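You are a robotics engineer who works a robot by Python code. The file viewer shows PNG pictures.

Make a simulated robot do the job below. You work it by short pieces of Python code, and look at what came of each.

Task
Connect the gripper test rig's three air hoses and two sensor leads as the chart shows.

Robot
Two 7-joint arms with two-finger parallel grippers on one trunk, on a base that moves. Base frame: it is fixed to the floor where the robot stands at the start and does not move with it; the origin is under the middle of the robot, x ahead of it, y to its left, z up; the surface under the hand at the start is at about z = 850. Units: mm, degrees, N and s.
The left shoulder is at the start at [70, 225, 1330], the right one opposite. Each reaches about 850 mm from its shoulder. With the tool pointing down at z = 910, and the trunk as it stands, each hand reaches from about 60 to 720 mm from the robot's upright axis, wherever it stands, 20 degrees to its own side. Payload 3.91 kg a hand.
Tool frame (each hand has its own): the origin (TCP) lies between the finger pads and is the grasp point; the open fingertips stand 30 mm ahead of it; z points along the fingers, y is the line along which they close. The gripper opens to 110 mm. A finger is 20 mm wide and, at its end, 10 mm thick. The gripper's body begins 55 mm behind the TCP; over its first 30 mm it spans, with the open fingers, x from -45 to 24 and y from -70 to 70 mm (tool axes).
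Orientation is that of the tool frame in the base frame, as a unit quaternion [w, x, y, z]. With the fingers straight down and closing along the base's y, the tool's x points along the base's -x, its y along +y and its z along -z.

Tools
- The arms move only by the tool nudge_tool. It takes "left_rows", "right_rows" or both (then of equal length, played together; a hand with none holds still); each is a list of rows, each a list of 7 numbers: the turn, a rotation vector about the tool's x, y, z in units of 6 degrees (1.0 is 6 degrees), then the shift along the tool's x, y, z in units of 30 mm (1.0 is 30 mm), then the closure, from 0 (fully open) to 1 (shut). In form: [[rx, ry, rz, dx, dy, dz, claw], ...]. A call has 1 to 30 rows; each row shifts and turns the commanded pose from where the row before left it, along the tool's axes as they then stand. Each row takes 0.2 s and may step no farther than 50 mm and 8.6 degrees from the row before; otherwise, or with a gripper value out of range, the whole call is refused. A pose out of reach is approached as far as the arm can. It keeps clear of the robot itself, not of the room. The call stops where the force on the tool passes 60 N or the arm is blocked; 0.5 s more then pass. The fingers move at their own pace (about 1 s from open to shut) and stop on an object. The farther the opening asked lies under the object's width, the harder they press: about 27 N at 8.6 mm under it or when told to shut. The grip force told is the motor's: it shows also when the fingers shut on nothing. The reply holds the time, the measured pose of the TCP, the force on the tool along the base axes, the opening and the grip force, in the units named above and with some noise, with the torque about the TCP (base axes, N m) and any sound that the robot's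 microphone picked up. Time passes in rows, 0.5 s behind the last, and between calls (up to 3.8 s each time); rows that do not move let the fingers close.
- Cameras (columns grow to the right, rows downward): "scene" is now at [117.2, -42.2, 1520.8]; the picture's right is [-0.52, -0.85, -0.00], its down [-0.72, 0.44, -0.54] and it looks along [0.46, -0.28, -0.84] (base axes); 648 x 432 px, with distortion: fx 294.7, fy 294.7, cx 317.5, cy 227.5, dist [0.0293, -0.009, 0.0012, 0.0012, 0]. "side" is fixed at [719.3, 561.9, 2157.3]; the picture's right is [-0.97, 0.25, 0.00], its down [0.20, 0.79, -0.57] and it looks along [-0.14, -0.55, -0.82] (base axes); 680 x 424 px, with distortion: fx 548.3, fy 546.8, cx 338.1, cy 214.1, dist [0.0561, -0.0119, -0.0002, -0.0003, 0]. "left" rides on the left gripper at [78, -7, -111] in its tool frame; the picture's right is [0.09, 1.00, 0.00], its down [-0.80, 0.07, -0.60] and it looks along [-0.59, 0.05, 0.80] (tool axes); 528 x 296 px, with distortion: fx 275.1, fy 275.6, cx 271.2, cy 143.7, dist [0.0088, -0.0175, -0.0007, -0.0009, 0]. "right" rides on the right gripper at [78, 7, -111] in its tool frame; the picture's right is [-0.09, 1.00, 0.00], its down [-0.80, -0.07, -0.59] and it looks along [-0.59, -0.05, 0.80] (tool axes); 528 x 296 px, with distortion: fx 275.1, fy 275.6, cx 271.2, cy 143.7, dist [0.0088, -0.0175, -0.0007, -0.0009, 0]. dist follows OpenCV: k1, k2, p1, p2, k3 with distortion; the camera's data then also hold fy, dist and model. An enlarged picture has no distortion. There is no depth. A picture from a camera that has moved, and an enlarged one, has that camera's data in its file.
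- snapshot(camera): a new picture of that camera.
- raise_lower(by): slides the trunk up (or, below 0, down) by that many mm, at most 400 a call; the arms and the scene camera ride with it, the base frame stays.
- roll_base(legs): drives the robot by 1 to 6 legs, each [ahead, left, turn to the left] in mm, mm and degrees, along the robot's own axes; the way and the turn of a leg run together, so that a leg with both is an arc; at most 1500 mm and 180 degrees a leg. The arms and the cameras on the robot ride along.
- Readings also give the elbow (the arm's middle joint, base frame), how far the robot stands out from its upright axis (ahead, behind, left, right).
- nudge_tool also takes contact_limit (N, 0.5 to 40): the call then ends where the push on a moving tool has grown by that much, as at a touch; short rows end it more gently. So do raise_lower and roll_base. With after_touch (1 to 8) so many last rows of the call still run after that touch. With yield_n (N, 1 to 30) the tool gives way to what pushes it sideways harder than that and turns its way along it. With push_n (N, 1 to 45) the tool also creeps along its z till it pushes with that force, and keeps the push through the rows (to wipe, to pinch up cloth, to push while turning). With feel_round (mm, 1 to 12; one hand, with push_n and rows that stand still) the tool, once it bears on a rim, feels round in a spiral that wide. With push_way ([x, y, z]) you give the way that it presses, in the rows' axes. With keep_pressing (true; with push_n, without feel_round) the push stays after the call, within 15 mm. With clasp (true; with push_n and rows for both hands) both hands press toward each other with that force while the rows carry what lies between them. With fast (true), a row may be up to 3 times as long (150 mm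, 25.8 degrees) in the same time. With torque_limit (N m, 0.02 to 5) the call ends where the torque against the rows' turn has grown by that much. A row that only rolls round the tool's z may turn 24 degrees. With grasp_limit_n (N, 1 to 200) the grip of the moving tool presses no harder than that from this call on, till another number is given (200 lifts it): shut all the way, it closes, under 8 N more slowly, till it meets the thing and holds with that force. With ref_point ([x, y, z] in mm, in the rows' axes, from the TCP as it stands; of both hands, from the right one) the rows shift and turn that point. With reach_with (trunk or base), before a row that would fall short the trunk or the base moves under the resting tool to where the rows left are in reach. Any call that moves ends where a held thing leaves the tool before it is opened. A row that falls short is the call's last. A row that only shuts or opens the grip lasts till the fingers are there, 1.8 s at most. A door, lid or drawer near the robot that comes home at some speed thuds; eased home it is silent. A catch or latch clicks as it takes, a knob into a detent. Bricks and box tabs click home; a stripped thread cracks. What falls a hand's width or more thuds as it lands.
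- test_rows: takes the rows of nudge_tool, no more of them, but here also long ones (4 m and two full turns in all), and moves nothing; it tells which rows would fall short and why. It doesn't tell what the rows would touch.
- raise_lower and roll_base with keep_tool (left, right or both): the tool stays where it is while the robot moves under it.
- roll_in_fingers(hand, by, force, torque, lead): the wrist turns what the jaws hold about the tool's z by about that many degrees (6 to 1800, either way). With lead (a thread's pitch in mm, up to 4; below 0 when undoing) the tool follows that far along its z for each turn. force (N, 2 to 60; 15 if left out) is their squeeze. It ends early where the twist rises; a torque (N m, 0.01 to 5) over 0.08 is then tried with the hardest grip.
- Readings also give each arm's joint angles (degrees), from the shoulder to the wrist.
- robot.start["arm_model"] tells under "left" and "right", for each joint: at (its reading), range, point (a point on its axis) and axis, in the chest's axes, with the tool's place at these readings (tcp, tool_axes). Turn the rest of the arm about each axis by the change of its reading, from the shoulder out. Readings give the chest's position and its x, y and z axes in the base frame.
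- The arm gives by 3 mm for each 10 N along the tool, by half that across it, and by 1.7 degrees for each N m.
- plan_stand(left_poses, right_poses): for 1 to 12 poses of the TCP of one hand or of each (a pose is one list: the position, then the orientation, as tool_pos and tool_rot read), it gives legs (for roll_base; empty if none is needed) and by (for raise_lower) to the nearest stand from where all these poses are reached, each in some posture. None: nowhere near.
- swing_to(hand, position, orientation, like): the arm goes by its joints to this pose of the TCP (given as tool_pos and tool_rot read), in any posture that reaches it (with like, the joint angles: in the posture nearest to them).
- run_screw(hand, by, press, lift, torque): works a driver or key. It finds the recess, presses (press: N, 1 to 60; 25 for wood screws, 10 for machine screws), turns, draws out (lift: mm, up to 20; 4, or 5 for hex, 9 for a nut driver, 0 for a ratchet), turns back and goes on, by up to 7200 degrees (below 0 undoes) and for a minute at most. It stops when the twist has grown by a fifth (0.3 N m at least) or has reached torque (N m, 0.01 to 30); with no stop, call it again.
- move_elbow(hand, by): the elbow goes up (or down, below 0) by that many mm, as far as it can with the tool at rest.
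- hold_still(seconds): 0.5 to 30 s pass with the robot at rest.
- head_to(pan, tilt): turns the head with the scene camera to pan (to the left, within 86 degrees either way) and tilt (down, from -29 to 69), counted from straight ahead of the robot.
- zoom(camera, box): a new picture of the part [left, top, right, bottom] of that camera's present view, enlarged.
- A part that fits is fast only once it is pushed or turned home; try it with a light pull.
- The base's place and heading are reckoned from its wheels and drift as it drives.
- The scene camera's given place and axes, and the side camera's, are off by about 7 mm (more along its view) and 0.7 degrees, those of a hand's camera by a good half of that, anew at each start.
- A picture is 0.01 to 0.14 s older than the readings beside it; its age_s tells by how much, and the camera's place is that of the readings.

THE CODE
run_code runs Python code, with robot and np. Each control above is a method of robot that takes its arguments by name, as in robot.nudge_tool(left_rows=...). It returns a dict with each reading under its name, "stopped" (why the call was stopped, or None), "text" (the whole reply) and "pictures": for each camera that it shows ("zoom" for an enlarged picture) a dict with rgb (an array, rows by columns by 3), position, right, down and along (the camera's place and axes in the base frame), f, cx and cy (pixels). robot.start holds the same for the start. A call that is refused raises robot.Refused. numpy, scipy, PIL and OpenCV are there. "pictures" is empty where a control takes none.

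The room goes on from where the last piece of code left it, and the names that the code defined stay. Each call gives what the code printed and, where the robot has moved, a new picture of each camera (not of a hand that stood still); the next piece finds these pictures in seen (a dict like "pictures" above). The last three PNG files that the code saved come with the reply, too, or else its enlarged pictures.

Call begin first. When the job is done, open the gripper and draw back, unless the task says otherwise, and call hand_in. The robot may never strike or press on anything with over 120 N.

Request:
begin()

```text
The code runs in /workdir/runs/start0.
time: 0.0
left_tool_pos: [305.2, -37.7, 1273.9]
left_tool_rot: [-0.001, 0.001, 1.0, 0.001]
left_force: [0.3, -0.8, -0.2]
left_ft_torque: [0.01, -0.02, 0.0]
left_grip_width: 110.1
left_finger_force: 0.1
left_joint angles: [164.5, 7.8, -116.5, 117.8, -33.7, 57.5, -147.0]
left_elbow: [158.1, 248.3, 1615.9]
right_tool_pos: [349.8, -515.8, 1191.6]
right_tool_rot: [-0.001, 0.0, 1.0, 0.0]
right_force: [0.3, -1.0, -0.4]
right_ft_torque: [-0.01, 0.0, 0.01]
right_grip_width: 110.5
right_finger_force: 0.1
right_joint angles: [8.4, 130.6, -20.1, 107.1, -67.9, 35.3, 103.8]
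right_elbow: [60.5, -458.0, 1518.9]
trunk travel left (down, up): [-825.0, 115.0]
robot x, y, heading: [1.1, 0.6, 0.2]
stands out: [395.0, 265.0, 319.0, 585.0]
chest position: [3.6, -2.4, 1330.9]
chest axes: [[1.0, 0.0, -0.0025], [0.0, 1.0, 0.0021], [0.0025, -0.0021, 1.0]]
head pan, tilt: [-31.6, 57.0]
at 0 s; pictures: scene, right, left, side
```

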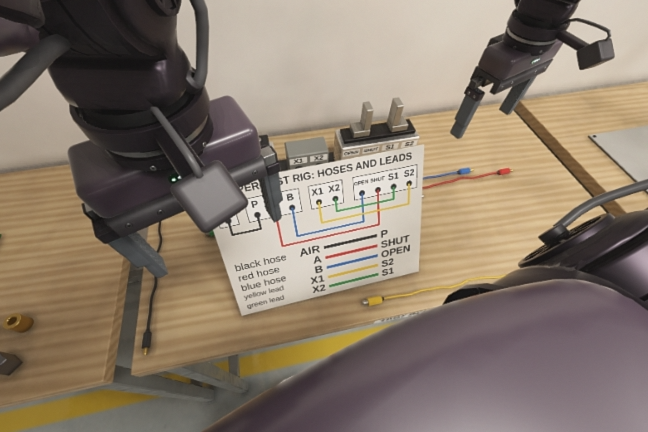

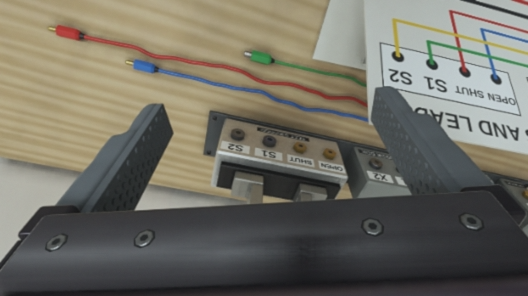

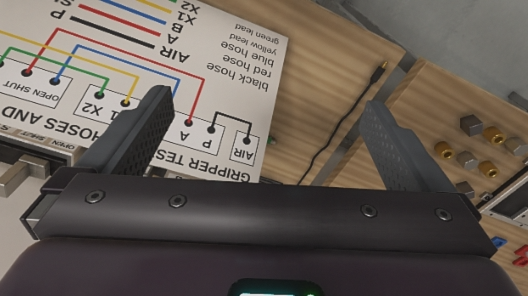

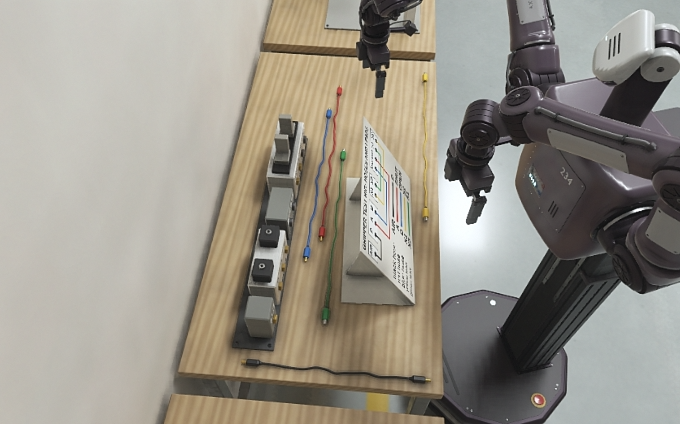

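```python
print(robot.start.keys())
print(robot.start['arm_model'])
from PIL import Image
def sv(r,name,key='zoom'):
    Image.fromarray(r['pictures'][key]['rgb']).save(name)
z1=robot.zoom(camera='scene',box=[200,90,440,330]); sv(z1,'a.png')
z2=robot.zoom(camera='side',box=[210,190,380,380]); sv(z2,'b.png')
z3=robot.zoom(camera='side',box=[230,70,400,260]); sv(z3,'c.png')
print({k:v for k,v in z1['pictures']['zoom'].items() if k!='rgb'}, z1['pictures']['zoom']['rgb'].shape)
print({k:v for k,v in robot.start['pictures']['left'].items() if k!='rgb'})
```

```text
dict_keys(['stopped', 'text', 'time', 'left_tool_pos', 'left_tool_rot', 'left_force', 'left_ft_torque', 'left_grip_width', 'left_finger_force', 'left_joint angles', 'left_elbow', 'right_tool_pos', 'right_tool_rot', 'right_force', 'right_ft_torque', 'right_grip_width', 'right_finger_force', 'right_joint angles', 'right_elbow', 'trunk travel left (down, up)', 'robot x, y, heading', 'stands out', 'chest position', 'chest axes', 'head pan, tilt', 'pictures', 'arm_model'])
{'left': {'at': [164.52, 7.84, -116.54, 117.78, -33.68, 57.45, -146.96], 'range': [[-66.0, 170.0], [-23.0, 147.0], [-147.0, 147.0], [2.0, 144.0], [-84.0, 84.0], [-115.0, 115.0], [-172.0, 172.0]], 'point': [[66.7, 157.8, 0.0], [66.7, 227.8, -0.1], [90.3, 240.3, 85.8], [154.6, 251.7, 286.4], [245.5, 4.0, 176.8], [298.7, -30.6, 136.8], [298.9, -30.8, 81.8]], 'axis': [[0.0, -1.0, 0.0021], [-0.9644, 0.0006, 0.2645], [-0.262, -0.1385, -0.9551], [0.8467, 0.442, -0.2964], [-0.4477, 0.2906, -0.8457], [0.545, 0.8384, -0.0004], [-0.004, 0.0031, 1.0]], 'slides': [False, False, False, False, False, False, False], 'tcp': [299.5, -31.2, -53.2], 'tool_axes': [[-1.0, -0.0003, -0.004], [-0.0003, 1.0, -0.0031], [0.004, -0.0031, -1.0]]}, 'right': {'at': [8.35, 130.58, -20.12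, 107.12, -67.9, 35.32, 103.82], 'range': [[-66.0, 170.0], [-23.0, 147.0], [-147.0, 147.0], [2.0, 144.0], [-84.0, 84.0], [-115.0, 115.0], [-172.0, 172.0]], 'point': [[66.7, -152.2, 0.7], [66.7, -222.2, 0.8], [58.1, -290.4, 58.9], [57.3, -454.1, 191.9], [332.6, -467.3, 117.0], [343.2, -509.6, 56.0], [343.4, -509.8, 1.0]], 'axis': [[0.0, -1.0, 0.0021], [-0.989, -0.0003, -0.1477], [-0.0961, -0.7581, 0.645], [0.2349, 0.6124, 0.7548], [0.1929, -0.7905, 0.5813], [0.9711, 0.2388, 0.0025], [0.0033, -0.0032, -1.0]], 'slides': [False, False, False, False, False, False, False], 'tcp': [343.8, -510.2, -134.0], 'tool_axes': [[-1.0, 0.0001, -0.0033], [0.0001, 1.0, -0.0032], [0.0033, -0.0032, -1.0]]}}
{'position': array([ 117.2,  -42.2, 1520.8]), 'right': array([-5.235e-01, -8.520e-01, -5.000e-04]), 'down': array([-0.7158,  0.4401, -0.5422]), 'along': array([ 0.4622, -0.2835, -0.8402]), 'f': 538.1, 'cx': 319.7, 'cy': 249.9, 'age_s': 0.039} (436, 648, 3)
{'position': array([ 227.6,  -44.1, 1386.1]), 'right': array([-0.0897,  0.996 ,  0.0012]), 'down': array([0.8018, 0.0715, 0.5932]), 'along': array([ 0.5908,  0.0542, -0.805 ]), 'f': 275.1, 'cx': 271.2, 'cy': 143.7, 'fy': 275.6, 'dist': array([ 0.0088, -0.0175, -0.0007, -0.0009,  0.    ]), 'model': 'radial', 'age_s': 0.037}
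at 0 s; pictures: a.png, b.png, c.png
```

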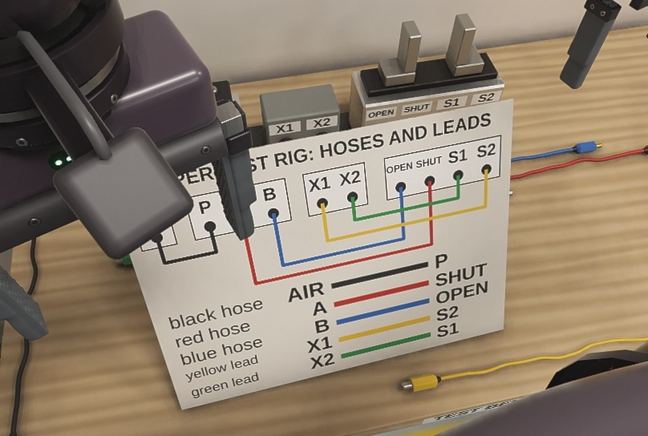

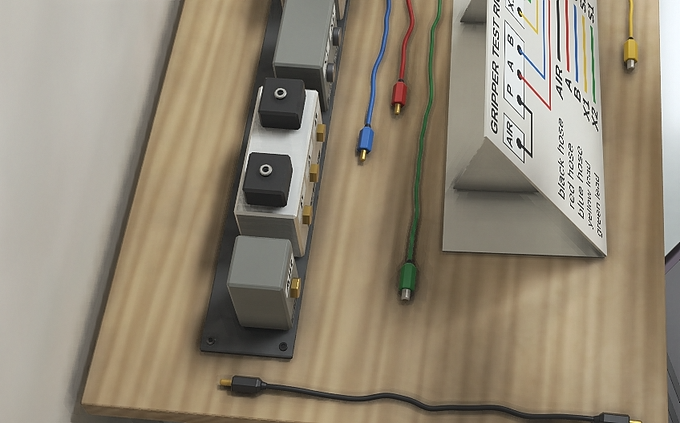

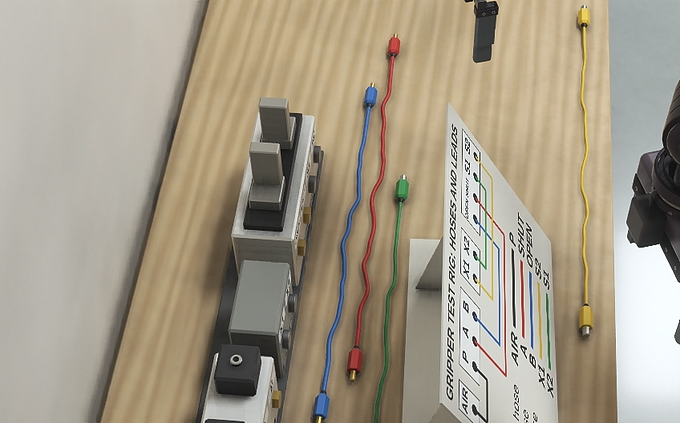

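```python
import cv2
from scipy.spatial.transform import Rotation as Rot
np.set_printoptions(precision=1,suppress=True,linewidth=160)
def ray(p,u,v):
    f=p['f']; fy=p.get('fy',f)
    if 'dist' in p and p['dist'] is not None:
        K=np.array([[f,0,p['cx']],[0,fy,p['cy']],[0,0,1.]])
        x,y=cv2.undistortPoints(np.array([[[u,v]]],float),K,np.array(p['dist'],float))[0,0]
    else:
        x,y=(u-p['cx'])/f,(v-p['cy'])/fy
    d=x*np.array(p['right'])+y*np.array(p['down'])+np.array(p['along'])
    return np.array(p['position'],float),d/np.linalg.norm(d)
def onz(p,u,v,z):
    o,d=ray(p,u,v); return o+d*(z-o[2])/d[2]
def onax(p,u,v,ax,val):
    o,d=ray(p,u,v); return o+d*(val-o[ax])/d[ax]
def proj(p,X):
    X=np.array(X,float)-p['position']
    c=np.array([X@p['right'],X@p['down'],X@p['along']])
    f=p['f']; fy=p.get('fy',f)
    K=np.array([[f,0,p['cx']],[0,fy,p['cy']],[0,0,1.]])
    d=np.array(p['dist'],float) if p.get('dist') is not None else np.zeros(5)
    return cv2.projectPoints(c[None],np.zeros(3),np.zeros(3),K,d)[0].ravel()
def tri(obs):
    A=np.zeros((3,3));b=np.zeros(3);rs=[]
    for p,u,v in obs:
        o,d=ray(p,u,v);M=np.eye(3)-np.outer(d,d);A+=M;b+=M@o;rs.append((o,M))
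    X=np.linalg.solve(A,b)
    return X,np.array([np.linalg.norm(M@(X-o)) for o,M in rs])
S0=robot.start['pictures']
Z1=z1['pictures']['zoom'];Z2=z2['pictures']['zoom'];Z3=z3['pictures']['zoom']
print('yellow near end',tri([(Z1,425,383),(Z3,586,315)]))
print('blue far',tri([(Z1,586,147),(Z3,371,96),(S0['right'],144,66)]))
print('red far',tri([(S0['scene'],503,172),(Z3,394,46),(S0['right'],68,32)]))
print('green far',tri([(Z3,402,188),(S0['right'],261,57)]))
print('chart top right',tri([(Z1,513,99),(Z3,448,101)]))
print('chart bot left',tri([(Z1,183,409),(Z2,606,256)]))
for n,(p,u,v) in dict(blue1=(Z2,366,139),red1=(Z2,399,92),green1=(Z2,408,276),black1=(Z2,246,384),black2=(Z2,614,420),yel2=(Z3,584,16),yel1=(Z3,586,315),stand=(Z2,443,250),stand2=(Z3,411,239),base1=(Z2,293,357),base2=(Z2,200,350),tabl=(Z2,83,405),tabl2=(S0['side'],441,393),tabl3=(S0['side'],436,60)).items():
    print(n,onz(p,u,v,856))
```

```text
yellow near end (array([ 241.7, -274.7,  843. ]), array([5.2, 5.2]))
blue far (array([ 418.4, -731.7,  860.4]), array([12.3, 13.1,  0.9]))
red far (array([ 356.9, -829.5,  857.4]), array([10.2, 12.3,  2.3]))
green far (array([ 421.8, -538.2,  850.5]), array([2.4, 2.4]))
chart top right (array([ 390.9, -444.4, 1117.5]), array([10.8, 10.8]))
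chart bot left (array([372.7,   3.5, 847.2]), array([4.2, 4.2]))
blue1 [ 608.3 -213.1  856. ]
red1 [ 552.6 -270.3  856. ]
green1 [601.5 -22.2 856. ]
black1 [802.8  57.4 856. ]
black2 [427.2 195.3 856. ]
yel2 [  54.1 -804.4  856. ]
yel1 [ 245. -261.  856.]
stand [554.2 -43.9 856. ]
stand2 [ 432.8 -440.1  856. ]
base1 [747.5  40.1 856. ]
base2 [845.8   6.4 856. ]
tabl [977.   36.5 856. ]
tabl2 [387.4 240.2 856. ]
tabl3 [ -13.8 -879.5  856. ]
at 0 s; pictures: none, as the robot has not moved
```

```python
r=robot.raise_lower(by=100); print(r['text'])
z1=robot.zoom(camera='side',box=[400,130,680,424]); sv(z1,'a.png')
z2=robot.zoom(camera='side',box=[235,220,350,340]); sv(z2,'b.png')
z3=robot.zoom(camera='right',box=[160,80,380,220]); sv(z3,'c.png')
```

```text
time: 1.8
left_tool_pos: [305.6, -37.6, 1373.7]
left_tool_rot: [-0.001, 0.001, 1.0, 0.001]
left_force: [-0.1, -0.2, -0.1]
left_ft_torque: [0.02, 0.02, 0.02]
left_grip_width: 110.1
left_finger_force: 0.0
left_joint angles: [164.4, 7.8, -116.6, 117.8, -33.7, 57.4, -147.0]
left_elbow: [160.2, 248.8, 1714.1]
right_tool_pos: [350.3, -516.3, 1291.4]
right_tool_rot: [-0.002, 0.0, 1.0, 0.001]
right_force: [0.6, -0.1, -0.2]
right_ft_torque: [0.0, 0.01, -0.03]
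right_grip_width: 110.5
right_finger_force: 0.0
right_joint angles: [8.2, 130.5, -20.1, 107.0, -67.9, 35.4, 103.7]
right_elbow: [62.6, -458.3, 1620.2]
trunk travel left (down, up): [-925.0, 15.0]
robot x, y, heading: [1.1, 0.6, 0.2]
stands out: [396.0, 265.0, 319.0, 586.0]
chest position: [3.3, -2.1, 1429.9]
chest axes: [[1.0, 0.0, -0.0027], [0.0, 1.0, 0.0023], [0.0027, -0.0023, 1.0]]
head pan, tilt: [-31.6, 57.0]
at 2 s; pictures: scene, right, left, side, a.png, b.png, c.png
```

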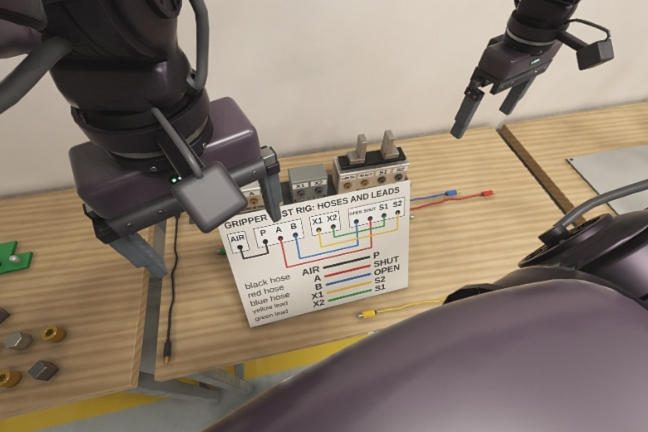

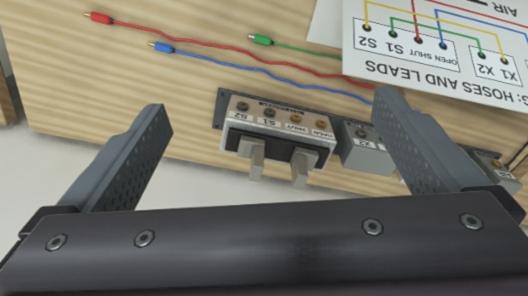

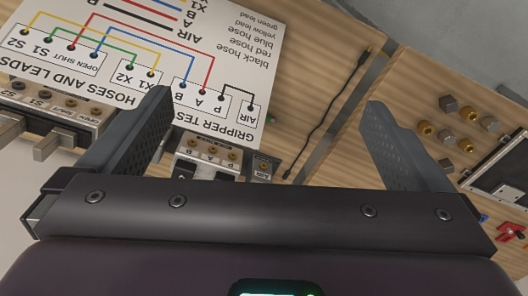

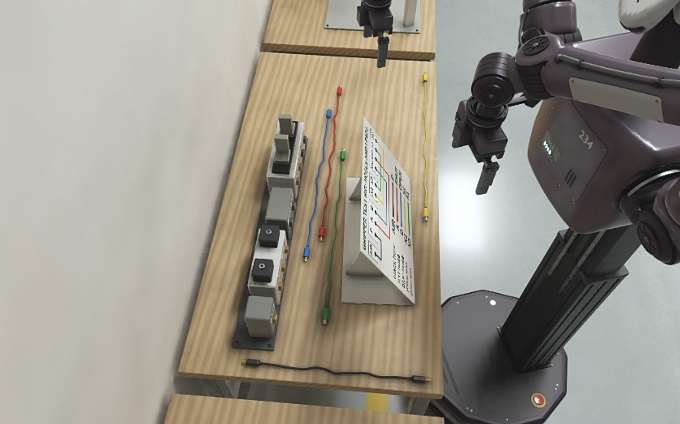

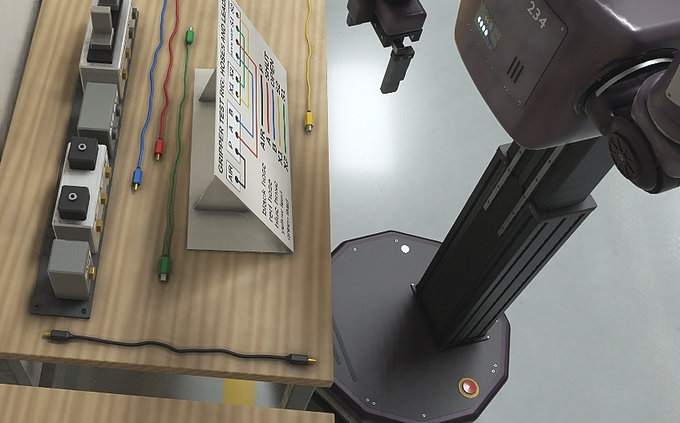

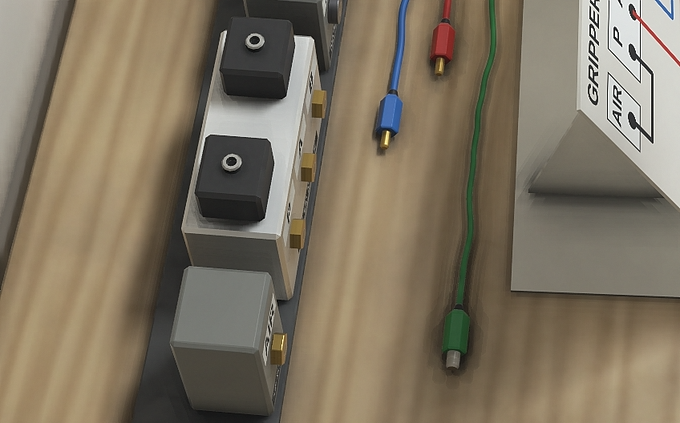

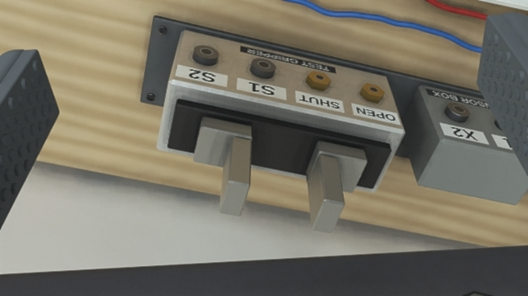

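```python
r=robot.roll_base(legs=[[0,0,-19.9],[150,0,0]]); print(r['text'])
r=robot.head_to(pan=0,tilt=62); print(r['text'])
```

```text
time: 5.0
left_tool_pos: [418.5, -190.7, 1373.4]
left_tool_rot: [-0.002, 0.172, 0.985, 0.002]
left_force: [0.1, -0.3, 0.2]
left_ft_torque: [0.0, 0.01, 0.0]
left_grip_width: 110.1
left_finger_force: 0.1
left_joint angles: [164.4, 7.8, -116.6, 117.7, -33.7, 57.5, -147.0]
left_elbow: [372.4, 128.9, 1713.6]
right_tool_pos: [297.5, -656.3, 1290.3]
right_tool_rot: [-0.002, 0.173, 0.985, 0.002]
right_force: [-0.4, 0.1, 0.3]
right_ft_torque: [0.02, 0.02, -0.02]
right_grip_width: 110.5
right_finger_force: 0.0
right_joint angles: [8.2, 130.5, -20.0, 107.0, -68.0, 35.4, 103.8]
right_elbow: [43.3, -502.4, 1619.8]
trunk travel left (down, up): [-925.0, 15.0]
robot x, y, heading: [142.8, -50.5, -19.9]
stands out: [398.0, 265.0, 319.0, 586.0]
chest position: [145.9, -56.2, 1430.1]
chest axes: [[0.9401, -0.3409, -0.0044], [0.341, 0.9401, 0.0022], [0.0034, -0.0036, 1.0]]
head pan, tilt: [-31.6, 57.0]
time: 6.4
left_tool_pos: [416.8, -190.0, 1374.1]
left_tool_rot: [-0.001, 0.173, 0.985, 0.001]
left_force: [-0.7, 0.3, 0.1]
left_ft_torque: [-0.04, 0.01, -0.02]
left_grip_width: 110.1
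left_finger_force: 0.0
left_joint angles: [164.5, 7.8, -116.6, 117.7, -33.7, 57.5, -147.0]
left_elbow: [372.4, 128.9, 1713.6]
right_tool_pos: [293.6, -655.1, 1291.5]
right_tool_rot: [-0.001, 0.173, 0.985, 0.001]
right_force: [-0.8, -0.5, -0.6]
right_ft_torque: [-0.03, 0.0, 0.0]
right_grip_width: 110.5
right_finger_force: 0.0
right_joint angles: [8.2, 130.5, -20.0, 107.0, -67.9, 35.3, 103.8]
right_elbow: [43.3, -502.4, 1619.8]
trunk travel left (down, up): [-925.0, 15.0]
robot x, y, heading: [142.8, -50.5, -19.9]
stands out: [396.0, 265.0, 319.0, 586.0]
chest position: [143.9, -54.4, 1430.1]
chest axes: [[0.94, -0.3411, -0.0027], [0.3411, 0.94, 0.0022], [0.0018, -0.003, 1.0]]
head pan, tilt: [-0.1, 62.0]
at 6 s; pictures: scene, right, left, side
```

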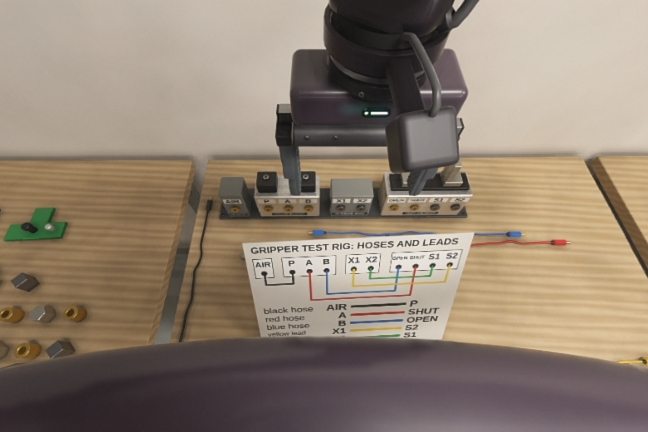

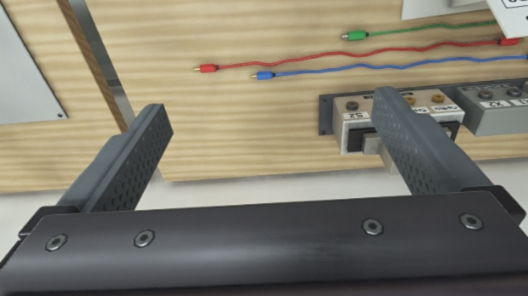

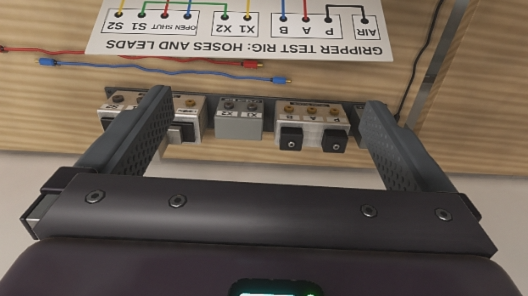

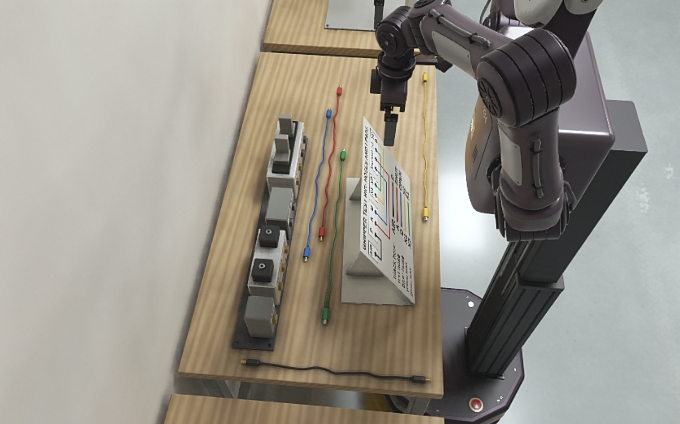

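```python
YAW=np.radians(-19.9)
RT=Rot.from_euler('z',YAW).as_matrix()   # T->base
def toT(p): return RT.T@np.array(p,float)
def picT(p):
    q=dict(p)
    for k in('position','right','down','along'): q[k]=toT(p[k])
    return q
def q2R(q): return Rot.from_quat([q[1],q[2],q[3],q[0]]).as_matrix()
def R2q(R):
    q=Rot.from_matrix(R).as_quat(); return [q[3],q[0],q[1],q[2]]
R0=np.diag([-1.,1,-1])
def ori(yaw=0,pitch=0,roll=0):
    # yaw about vertical; pitch about tool y; roll about tool x
    return Rot.from_euler('z',yaw,degrees=True).as_matrix()@R0@Rot.from_euler('y',pitch,degrees=True).as_matrix()@Rot.from_euler('x',roll,degrees=True).as_matrix()
LAST={'r':r}
CLAW={'left':0.0,'right':0.0}
def pose(h,r=None):
    r=r or LAST['r']
    return toT(r[h+'_tool_pos']),RT.T@q2R(r[h+'_tool_rot'])
def ypr(R):
    M=R@R0.T
    e=Rot.from_matrix(M).as_euler('ZYX',degrees=True)
    return np.array([e[0],e[1],-e[2]])
def show(h,r=None):
    r=r or LAST['r']; p,R=pose(h,r)
    print(h,'p',p,'ypr',ypr(R),'F',toT(r[h+'_force']),'w',r[h+'_grip_width'],'gf',r[h+'_finger_force'],'elb',toT(r[h+'_elbow']),'j',np.round(r[h+'_joint angles']),'STOP' if r['stopped'] else '',r['stopped'] or '')
def mkrows(p0,Ra,way,claw,step=25,ang=6):
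    rows=[];p=p0.copy();R=Ra.copy()
    for p1,R1 in way:
        p1=np.array(p1,float)
        if R1 is None:R1=R
        rv=Rot.from_matrix(R.T@R1).as_rotvec(degrees=True)
        n=max(1,int(np.ceil(max(np.linalg.norm(p1-p)/step,np.linalg.norm(rv)/ang))))
        d=(p1-p)/n
        for i in range(n):
            rows.append([*(rv/n/6),*(R.T@d/30),claw]); R=R@Rot.from_rotvec(rv/n,degrees=True).as_matrix(); p=p+d
    return [[float(x) for x in q] for q in rows]
KNOWN=('time:','left_','right_','trunk travel','robot x','stands out','chest ','head pan')
def extra(r):
    for ln in r['text'].split('\n'):
        if ln.strip() and not ln.startswith(KNOWN): print('  >>',ln)
def nudge(h,rows,**kw):
    r=robot.nudge_tool(**{h+'_rows':rows},**kw); LAST['r']=r; extra(r); return r
def path(h,way,step=25,ang=6,quiet=False,**kw):
    p,R=pose(h); rows=mkrows(p,R,way,CLAW[h],step,ang)
    for i in range(0,len(rows),30):
        r=nudge(h,rows[i:i+30],**kw)
        if r['stopped']: break
    if not quiet: show(h)
    return r
def go(h,p,R=None,**kw): return path(h,[(p,R)],**kw)
def test(h,way,step=40,ang=8):
    p,R=pose(h); rows=mkrows(p,R,way,CLAW[h],step,ang)
    if len(rows)>30: rows=mkrows(p,R,way,CLAW[h],150,25)
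    t=robot.test_rows(**{h+'_rows':rows}); print(t['text'][:700]); return t
def snap(c):
    r=robot.snapshot(camera=c); return picT(r['pictures'][c])
def zoom(c,box,name=None):
    r=robot.zoom(camera=c,box=[int(b) for b in box]); p=picT(r['pictures']['zoom'])
    if name: Image.fromarray(p['rgb']).save(name)
    return p
show('left');show('right')
V1={k:picT(v) for k,v in seen.items()}
print('chart TL',tri([(V1['scene'],243,243),(V1['left'],411,56)]))
print('chart TR',tri([(V1['scene'],473,234),(V1['left'],86,53)]))
test('left',[([600,130,1220],ori())])
test('right',[([600,-250,1220],ori())])
```

```text
left p [ 456.6  -36.8 1374.1] ypr [-0.   0.1 -0.1] F [-0.8  0.   0.1] w 110.1 gf 0.0 elb [ 306.3  248.  1713.6] j [ 164.    8. -117.  118.  -34.   58. -147.]  
right p [ 499.1 -516.  1291.5] ypr [-0.   0.1 -0.1] F [-0.6 -0.7 -0.6] w 110.5 gf 0.0 elb [ 211.7 -457.7 1619.8] j [  8. 130. -20. 107. -68.  35. 104.]  
chart TL (array([ 461. ,  109.9, 1204.6]), array([1.1, 1.1]))
chart TR (array([ 542.4, -317.9, 1065.2]), array([5.5, 5.5]))
left hand would fall short: row 6, 7 (row 6: joint 3, 7 at its end (1 is at the shoulder); short by 11.0 mm and 0.0 degrees; another posture of the arm reaches the last pose; with reach_with the robot looks for a place from which the rows are in reach)
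every row is in reach
at 6 s; pictures: scene, side
```

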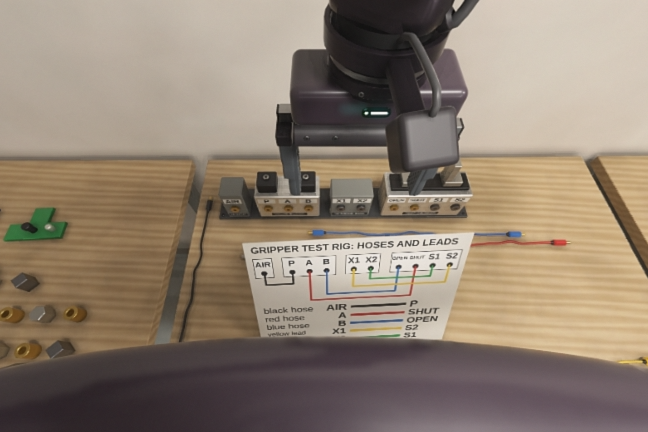

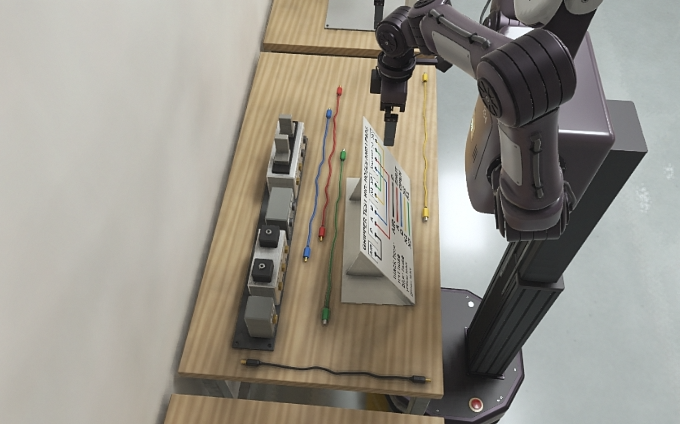

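```python
AM=robot.start['arm_model']
def fk(h,q,r=None,chest=None):
    r=r or LAST['r']; m=AM[h]
    R=np.eye(3);t=np.zeros(3);pts=[]
    for i in range(7):
        ax=np.array(m['axis'][i]);ax=ax/np.linalg.norm(ax);pt=np.array(m['point'][i])
        pts.append(R@pt+t)
        Ri=Rot.from_rotvec(ax*np.radians(q[i]-m['at'][i])).as_matrix()
        t=R@(pt-Ri@pt)+t;R=R@Ri
    tcp=R@np.array(m['tcp'])+t;Rt=R@np.array(m['tool_axes']).T
    C=RT.T@np.array(r['chest axes']).T;c=toT(r['chest position']) if chest is None else np.array(chest,float)
    return C@tcp+c,C@Rt,np.array([C@p+c for p in pts])
for h in('left','right'):
    p,R,pts=fk(h,LAST['r'][h+'_joint angles']);print(p,ypr(R));print(pts)
zs=zoom('side',[330,100,430,320],'a.png')
zc=zoom('scene',[220,200,490,345],'b.png')
zl=zoom('left',[70,0,410,190],'c.png')
```

```text
[ 453.6  -33.4 1376.1] [ 0. -0.  0.]
[[ 220.6  155.6 1430.3]
 [ 220.7  225.6 1430.3]
 [ 244.6  237.8 1516.2]
 [ 309.5  248.6 1716.6]
 [ 400.2    1.1 1606.3]
 [ 453.4  -33.3 1566.1]
 [ 453.4  -33.4 1511.1]]
[ 497.5 -512.4 1293.8] [-0.  -0.1  0. ]
[[ 220.4 -154.4 1430.3]
 [ 220.4 -224.4 1430.2]
 [ 212.  -292.8 1488.1]
 [ 211.8 -457.  1620.6]
 [ 486.9 -470.2 1545. ]
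 [ 497.4 -512.3 1483.8]
 [ 497.4 -512.4 1428.8]]
at 6 s; pictures: a.png, b.png, c.png
```

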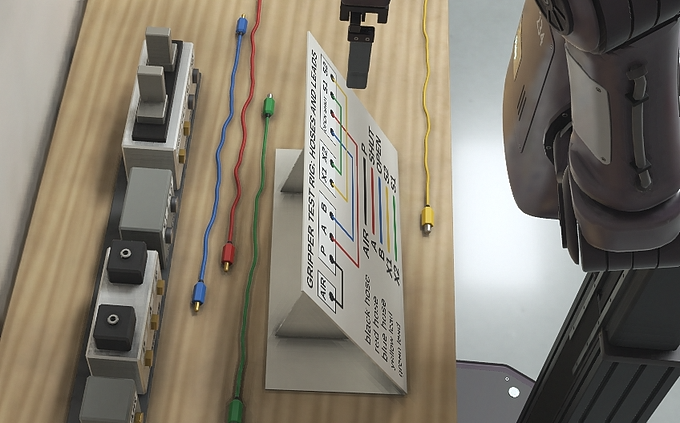

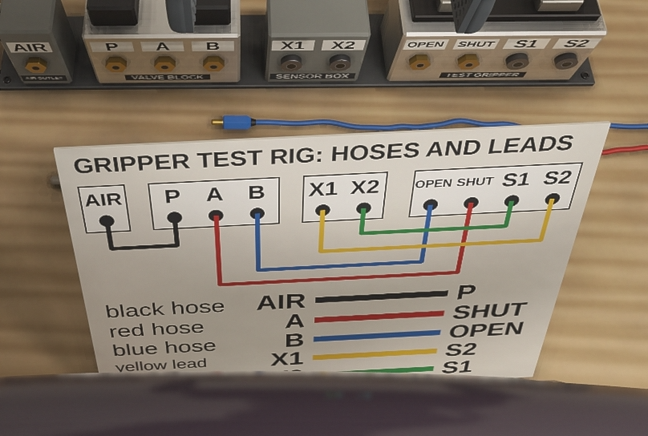

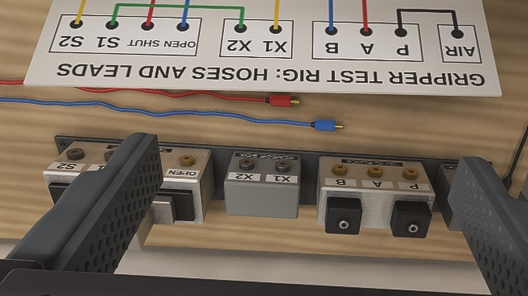

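```python
print('TL',tri([(zs,302,293),(zc,54,147),(zl,500,96)]))
print('TR',tri([(zs,308,31),(zc,610,122),(zl,23,83)]))
for n,a,b,c in [('P',(150,358),(115,64),(411,174)),('A',(155,322),(163,64),(376,172)),('B',(160,287),(212,63),(339,171)),('X1',(169,236),(291,63),(283,166)),('X2',(174,204),(339,63),(248,165)),('OPEN',(183,156),(419,61),(186,160)),('S2',(195,76),(566,60),(75,155))]:
    print(n,tri([(zs,*a),(zc,*b),(zl,*c)]))
print('blue1',tri([(zs,199,292),(zc,236,122),(zl,325,125)]))
print(onz(zs,266,389,852),onz(zs,408,393,852),onz(zs,276,149,852))
```

```text
TL (array([ 500.2,  139.9, 1106.8]), array([5.5, 7.1, 2.1]))
TR (array([ 523.1, -292.7, 1103.3]), array([ 9.3, 10.6,  3. ]))
P (array([695.5, 138.9, 909.4]), array([6.4, 8.8, 2.5]))
A (array([696.9,  84. , 908.3]), array([6. , 8.2, 2.3]))
B (array([699.2,  27.3, 907.3]), array([6.9, 7.7, 1. ]))
X1 (array([699.7, -61.5, 904.4]), array([7.7, 9.9, 2.4]))
X2 (array([ 699.5, -115.8,  907.4]), array([7.3, 9.4, 3.1]))
OPEN (array([ 699.8, -208.3,  907. ]), array([ 9.3, 10.8,  1.8]))
S2 (array([ 703.5, -376. ,  905.2]), array([11. , 12.1,  3.8]))
blue1 (array([649.5,   0.4, 854.7]), array([5.3, 7.7, 2.5]))
[535.8 146.2 852. ] [344.  133.9 852. ] [ 558.  -269.6  852. ]
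at 6 s; pictures: none, as the robot has not moved
```

```python
from scipy.optimize import least_squares
def ik(h,p,R,q0,chest=None,w=0.0):
    rg=np.array(AM[h]['range'])
    def f(q):
        pp,RR,_=fk(h,q,chest=chest)
        return np.r_[pp-p,Rot.from_matrix(RR.T@R).as_rotvec(degrees=True)*3,w*(q-q0)]
    s=least_squares(f,np.clip(q0,rg[:,0]+1,rg[:,1]-1),bounds=(rg[:,0],rg[:,1]),max_nfev=60)
    return s.x,np.linalg.norm(s.fun[:6])
def margin(h,q):
    rg=np.array(AM[h]['range']);return min((q-rg[:,0]).min(),(rg[:,1]-q).min())
rng=np.random.default_rng(0)
def sols(h,p,R,n=25,chest=None):
    rg=np.array(AM[h]['range']);out=[]
    for i in range(n):
        q,e=ik(h,np.array(p,float),R,rng.uniform(rg[:,0],rg[:,1]),chest)
        if e<1: out.append((margin(h,q),q,fk(h,q,chest=chest)[2][3]))
    out.sort(key=lambda t:-t[0]);return out
for h,p,y in [('left',[670,140,930],0),('left',[670,-110,930],0),('left',[610,0,885],90),('right',[670,-300,930],0)]:
    print(h,p,y)
    for m,q,e in sols(h,p,ori(y),16,chest=[154,-2,1330])[:6]: print('  ',round(m),q,e)
```

```text
left [670, 140, 930] 0
   21 [  95.    22.  -125.5   81.8  -57.2    9.1  151.1] [ 505.2  322.8 1343.3]
   0 [  25.2  -17.9   19.5   76.8  -75.7 -114.6   63.1] [ 360.1  140.1 1077.8]
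   0 [ 67.2  27.6 -79.6  74.1 -83.7 -19.1 133.6] [ 475.9  347.  1226.9]
left [670, -110, 930] 0
   3 [ 56.8 -20.1 -37.6  28.1 -76.4 -68.2 112.5] [ 461.6  111.  1191.3]
   3 [ 53.2 -20.4 -31.1  31.3 -73.7 -75.8 107.6] [ 453.2  111.4 1177.4]
   3 [ 52.9 -20.4 -30.7  31.5 -73.5 -76.3 107.2] [ 452.5  111.3 1176.4]
   2 [ 70.7 -21.5 -79.1  23.3 -79.7 -23.3 130.9] [ 478.7   97.5 1243.8]
   1 [ 32.3 -21.5 -29.2  57.2  -6.5 -95.4  42.1] [ 382.5  106.7 1106.4]
   1 [ 73.3 -21.8 -89.3  25.  -78.6 -12.7 135.4] [ 480.5   95.7 1252.3]
left [610, 0, 885] 90
   21 [  88.9    1.8 -125.9   78.1  -54.5    5.8 -101.4] [ 520.9  218.6 1312.4]
   16 [ 14.6  -5.7 -37.4  82.4  30.8 -98.7  97.1] [ 311.2  184.  1046.4]
   16 [  77.4    7.4 -108.    74.5  -67.8   -6.9 -112.2] [ 512.2  245.2 1258.6]
   15 [ 17.4  -6.  -41.7  79.3  49.  -99.6  83. ] [ 324.   181.4 1051.2]
   14 [  75.3    8.  -104.8   73.9  -69.8   -9.4 -113.8] [ 509.6  248.1 1249.2]
   11 [ 13.8 -11.6 -16.7  79.9 -46.6 -99.4 155.4] [ 309.1  159.6 1050.4]
right [670, -300, 930] 0
   14 [  99.    40.8 -132.7   82.9  -54.1   11.   133. ] [ 456.3 -409.4 1353.7]
   12 [ 78.5  47.4 -98.3  78.3 -72.   -4.3 120.7] [ 433.  -431.8 1283.9]
   10 [  16.4    6.5    1.4   87.6   22.5 -105.3  -25. ] [ 323.6 -258.7 1049.8]
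   9 [  17.6    9.    -3.7   86.    36.8 -106.4  -34.9] [ 329.3 -270.2 1053.7]
   6 [ 68.9  47.5 -82.8  76.4 -78.2 -11.6 116.7] [ 424.2 -432.  1254.3]
   4 [ 66.7  47.2 -79.2  75.9 -79.6 -13.5 115.9] [ 422.2 -431.3 1247.4]
at 6 s; pictures: none, as the robot has not moved
```

```python
r=go('right',[610,-330,1230],ori())
SV=[]
def keep(h,tag=''):
    r=robot.snapshot(camera=h)
    p=picT(r['pictures'][h]); 
    if h+'_tool_pos' in r: LAST['r']=r
    p['tp'],p['tR']=pose(h); p['h']=h; p['tag']=tag; SV.append(p); return p
p=keep('right'); print(robot.snapshot(camera='right').keys())
zoom('right',[130,0,400,150],'a.png')
for m,q,e in sols('left',[600,180,1200],ori(0),16)[:6]: print('  ',round(m),q,e)
```

```text
>> right joints allow a turn about the tool's z of: [40.0, -310.0]
right p [ 609.5 -326.5 1231.1] ypr [-0.1  0.  -0.2] F [ 0.5  0.1 -0.8] w 110.5 gf 0.1 elb [ 353.6 -430.8 1602.5] j [-32. 134.  24. 109. -61.  28. 139.]  
dict_keys(['stopped', 'text', 'taken', 'pictures'])
   2 [-50.8 145.   47.  112.5 -61.6  22.1 161. ] [ 425.9  385.3 1577.5]
   1 [-49.9 145.6  45.8 112.6 -60.4  22.6 161.5] [ 425.   382.7 1581.5]
   1 [ 107.7   43.6 -105.1  109.1  -83.3   11.   154.5] [ 441.6  418.1 1492.5]
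   0 [ 107.3   43.7 -104.6  109.   -83.6   10.8  154.4] [ 441.8  418.3 1491. ]
at 10 s; pictures: scene, right, side, a.png
```

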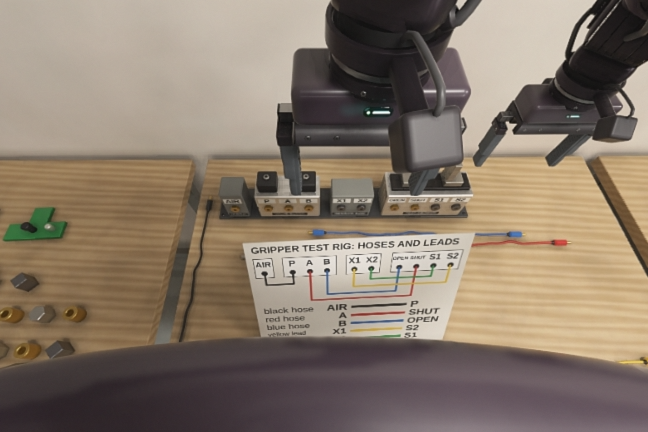

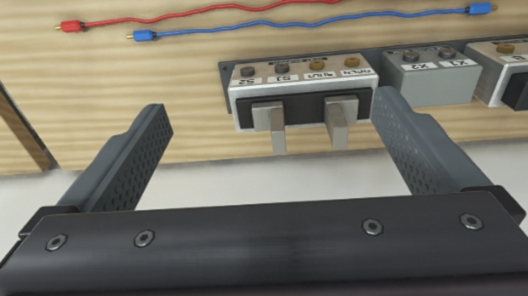

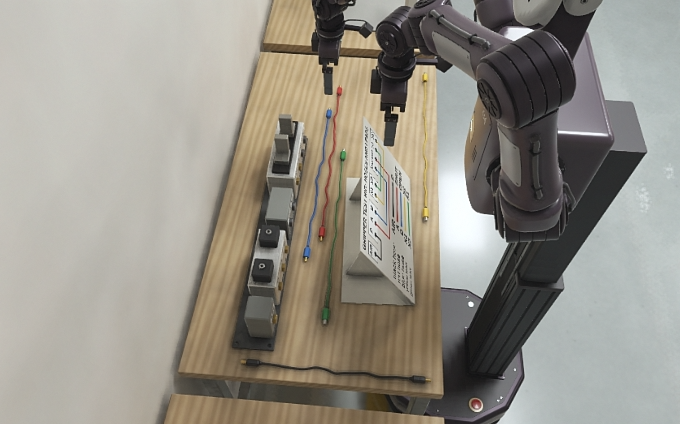

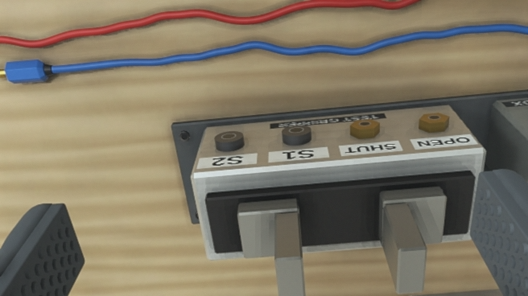

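```python
r=go('left',[470,120,1330],ori())
for m,q,e in sols('left',[560,380,1180],ori(-40),20)[:8]: print('  ',round(m),q,e)
```

```text
>> left joints allow a turn about the tool's z of: [0.0, -350.0]
left p [ 468.9  120.6 1332.2] ypr [-0.   0.1  0. ] F [-0.3  0.1 -0.6] w 110.1 gf 0.0 elb [ 305.1  375.6 1674.4] j [ 163.   33. -127.  136.  -54.   47. -172.]  
   18 [-30.6 118.3  18.3 113.4 -66.3  16.   88.8] [ 311.7  488.  1546.7]
   8 [-39.5 111.   32.3 112.1 -75.6  11.4  86. ] [ 308.   503.  1509.1]
   8 [130.3 -15.3 132.6 115.7  47.2  23.1 135.6] [ 452.4  162.  1609.1]
   4 [139.   -6.6 143.1 117.   31.2  26.9 129.1] [ 428.4  204.5 1645.2]
   1 [119.6 -22.2 120.4 114.   62.3  17.8 141.2] [ 472.2  129.5 1561.5]
   0 [ 123.8   74.4 -126.2  110.7  -83.8    6.7   83.9] [ 306.8  511.4 1472.6]
   0 [ 123.7   74.4 -126.2  110.7  -83.8    6.7   83.9] [ 306.8  511.4 1472.6]
   0 [142.   -2.7 146.9 117.4  24.5  28.  126.3] [ 418.2  223.7 1655.7]
at 11 s; pictures: scene, left, side
```

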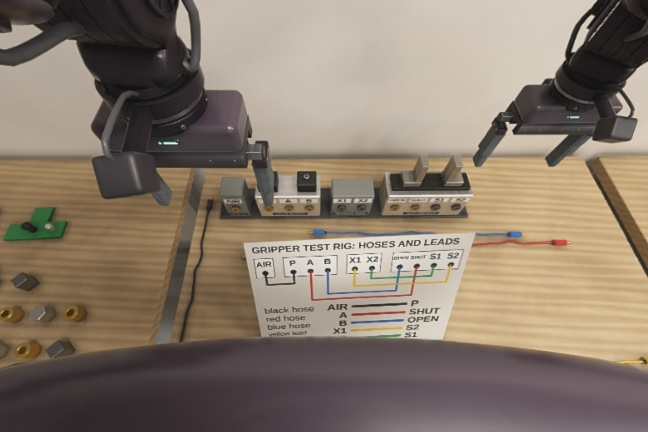

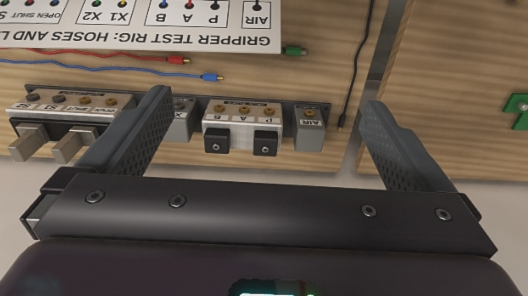

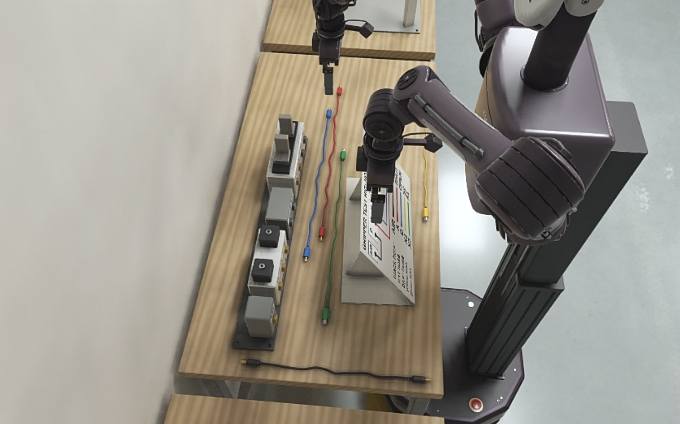

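```python
r=path('left',[([520,150,1310],ori(40)),([580,260,1270],ori(100)),([580,260,1270],ori(200)),([580,260,1270],ori(300))],ang=8.5)
for p_,R_ in [([590,-450,1150],ori(35)),([640,-520,1120],ori(70)),([700,-480,1160],ori(100,-10)),([560,-470,1080],ori(25,-15)),([620,-400,1190],ori(0,0,15)),([640,-260,1200],ori(-25)),([700,-300,1200],ori(0,20))]:
    r=go('right',p_,R_); robot.hold_still(seconds=0.5); LAST['r']=robot.hold_still(seconds=0.5); keep('right','cal')
def sheet(ps,name,cols=2):
    h,w=ps[0]['rgb'].shape[:2];n=len(ps);rows=(n+cols-1)//cols
    im=np.zeros((rows*h,cols*w,3),np.uint8)
    for i,p in enumerate(ps): im[i//cols*h:(i//cols+1)*h,i%cols*w:(i%cols+1)*w]=p['rgb']
    Image.fromarray(im).save(name)
sheet(SV[:8],'a.png')
```

```text
>> left joints allow a turn about the tool's z of: [200.0, -140.0]
  >> left joints allow a turn about the tool's z of: [260.0, -80.0]
left p [ 579.5  261.6 1270.1] ypr [-60.    0.1  -0.2] F [-0.3  0.2  0.6] w 110.1 gf 0.2 elb [ 356.1  453.6 1566.8] j [ 140.   52. -131.  117.  -78.   25.   87.]  
  >> right joints allow a turn about the tool's z of: [90.0, -270.0]
right p [ 588.1 -450.9 1149.5] ypr [35.2  0.2 -0. ] F [ 0.  -0.1 -0.8] w 110.5 gf 0.0 elb [ 335.4 -462.6 1571.3] j [-33. 127.   3. 101. -50.  23.  87.]  
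  >> right joints allow a turn about the tool's z of: [140.0, -240.0]
right p [ 640.3 -521.  1120.7] ypr [70.2 -0.3 -0. ] F [-0.5  0.   0. ] w 110.5 gf 0.0 elb [ 393.  -438.2 1552. ] j [-49. 135.   1.  80. -35.  35.  50.]  
  >> right joints allow a turn about the tool's z of: [170.0, -210.0]
right p [ 699.8 -481.1 1160.5] ypr [ 99.7 -10.1   0.2] F [-0.8 -0.1 -0.6] w 110.5 gf 0.0 elb [ 424.7 -406.  1547.8] j [-55. 143.   2.  68. -26.  55.  30.]  
  >> right joints allow a turn about the tool's z of: [90.0, -280.0]
right p [ 560.1 -471.  1079.6] ypr [ 25.5 -14.7   0.1] F [-0.4  0.5 -0.4] w 110.5 gf 0.1 elb [ 258.5 -517.3 1498.6] j [-15. 106. -17. 104. -40.   9.  83.]  
  >> right joints allow a turn about the tool's z of: [40.0, -310.0]
right p [ 618.3 -397.4 1190.5] ypr [ 0.  -0.1 15.2] F [-0.2  0.2  0.4] w 110.5 gf 0.0 elb [ 378.8 -430.9 1580.9] j [-42. 135.  23. 104. -66.  14. 134.]  
  >> right joints allow a turn about the tool's z of: [0.0, -340.0]
right p [ 640.3 -261.4 1199.1] ypr [-25.    0.1   0.1] F [ 0.2 -0.2  0. ] w 110.5 gf 0.0 elb [ 404.9 -413.6 1566.9] j [-50. 139.  41. 104. -64.  23. 170.]  
  >> right hand out of reach, approached as far as the arm can: row 5 (row 5: joint 1, 2, 5 at its end (1 is at the shoulder); short by 12.0 mm and 5.0 degrees)
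  >> right joints allow a turn about the tool's z of: [40.0, -300.0]
right p [ 678.5 -286.2 1201.3] ypr [-9.3 12.7  0.8] F [ 0.5 -0.   0.3] w 110.5 gf 0.1 elb [ 456.4 -381.3 1524.8] j [-65. 146.  52.  75. -83.  34. 132.]
at 42 s; pictures: scene, right, left, side, a.png
```

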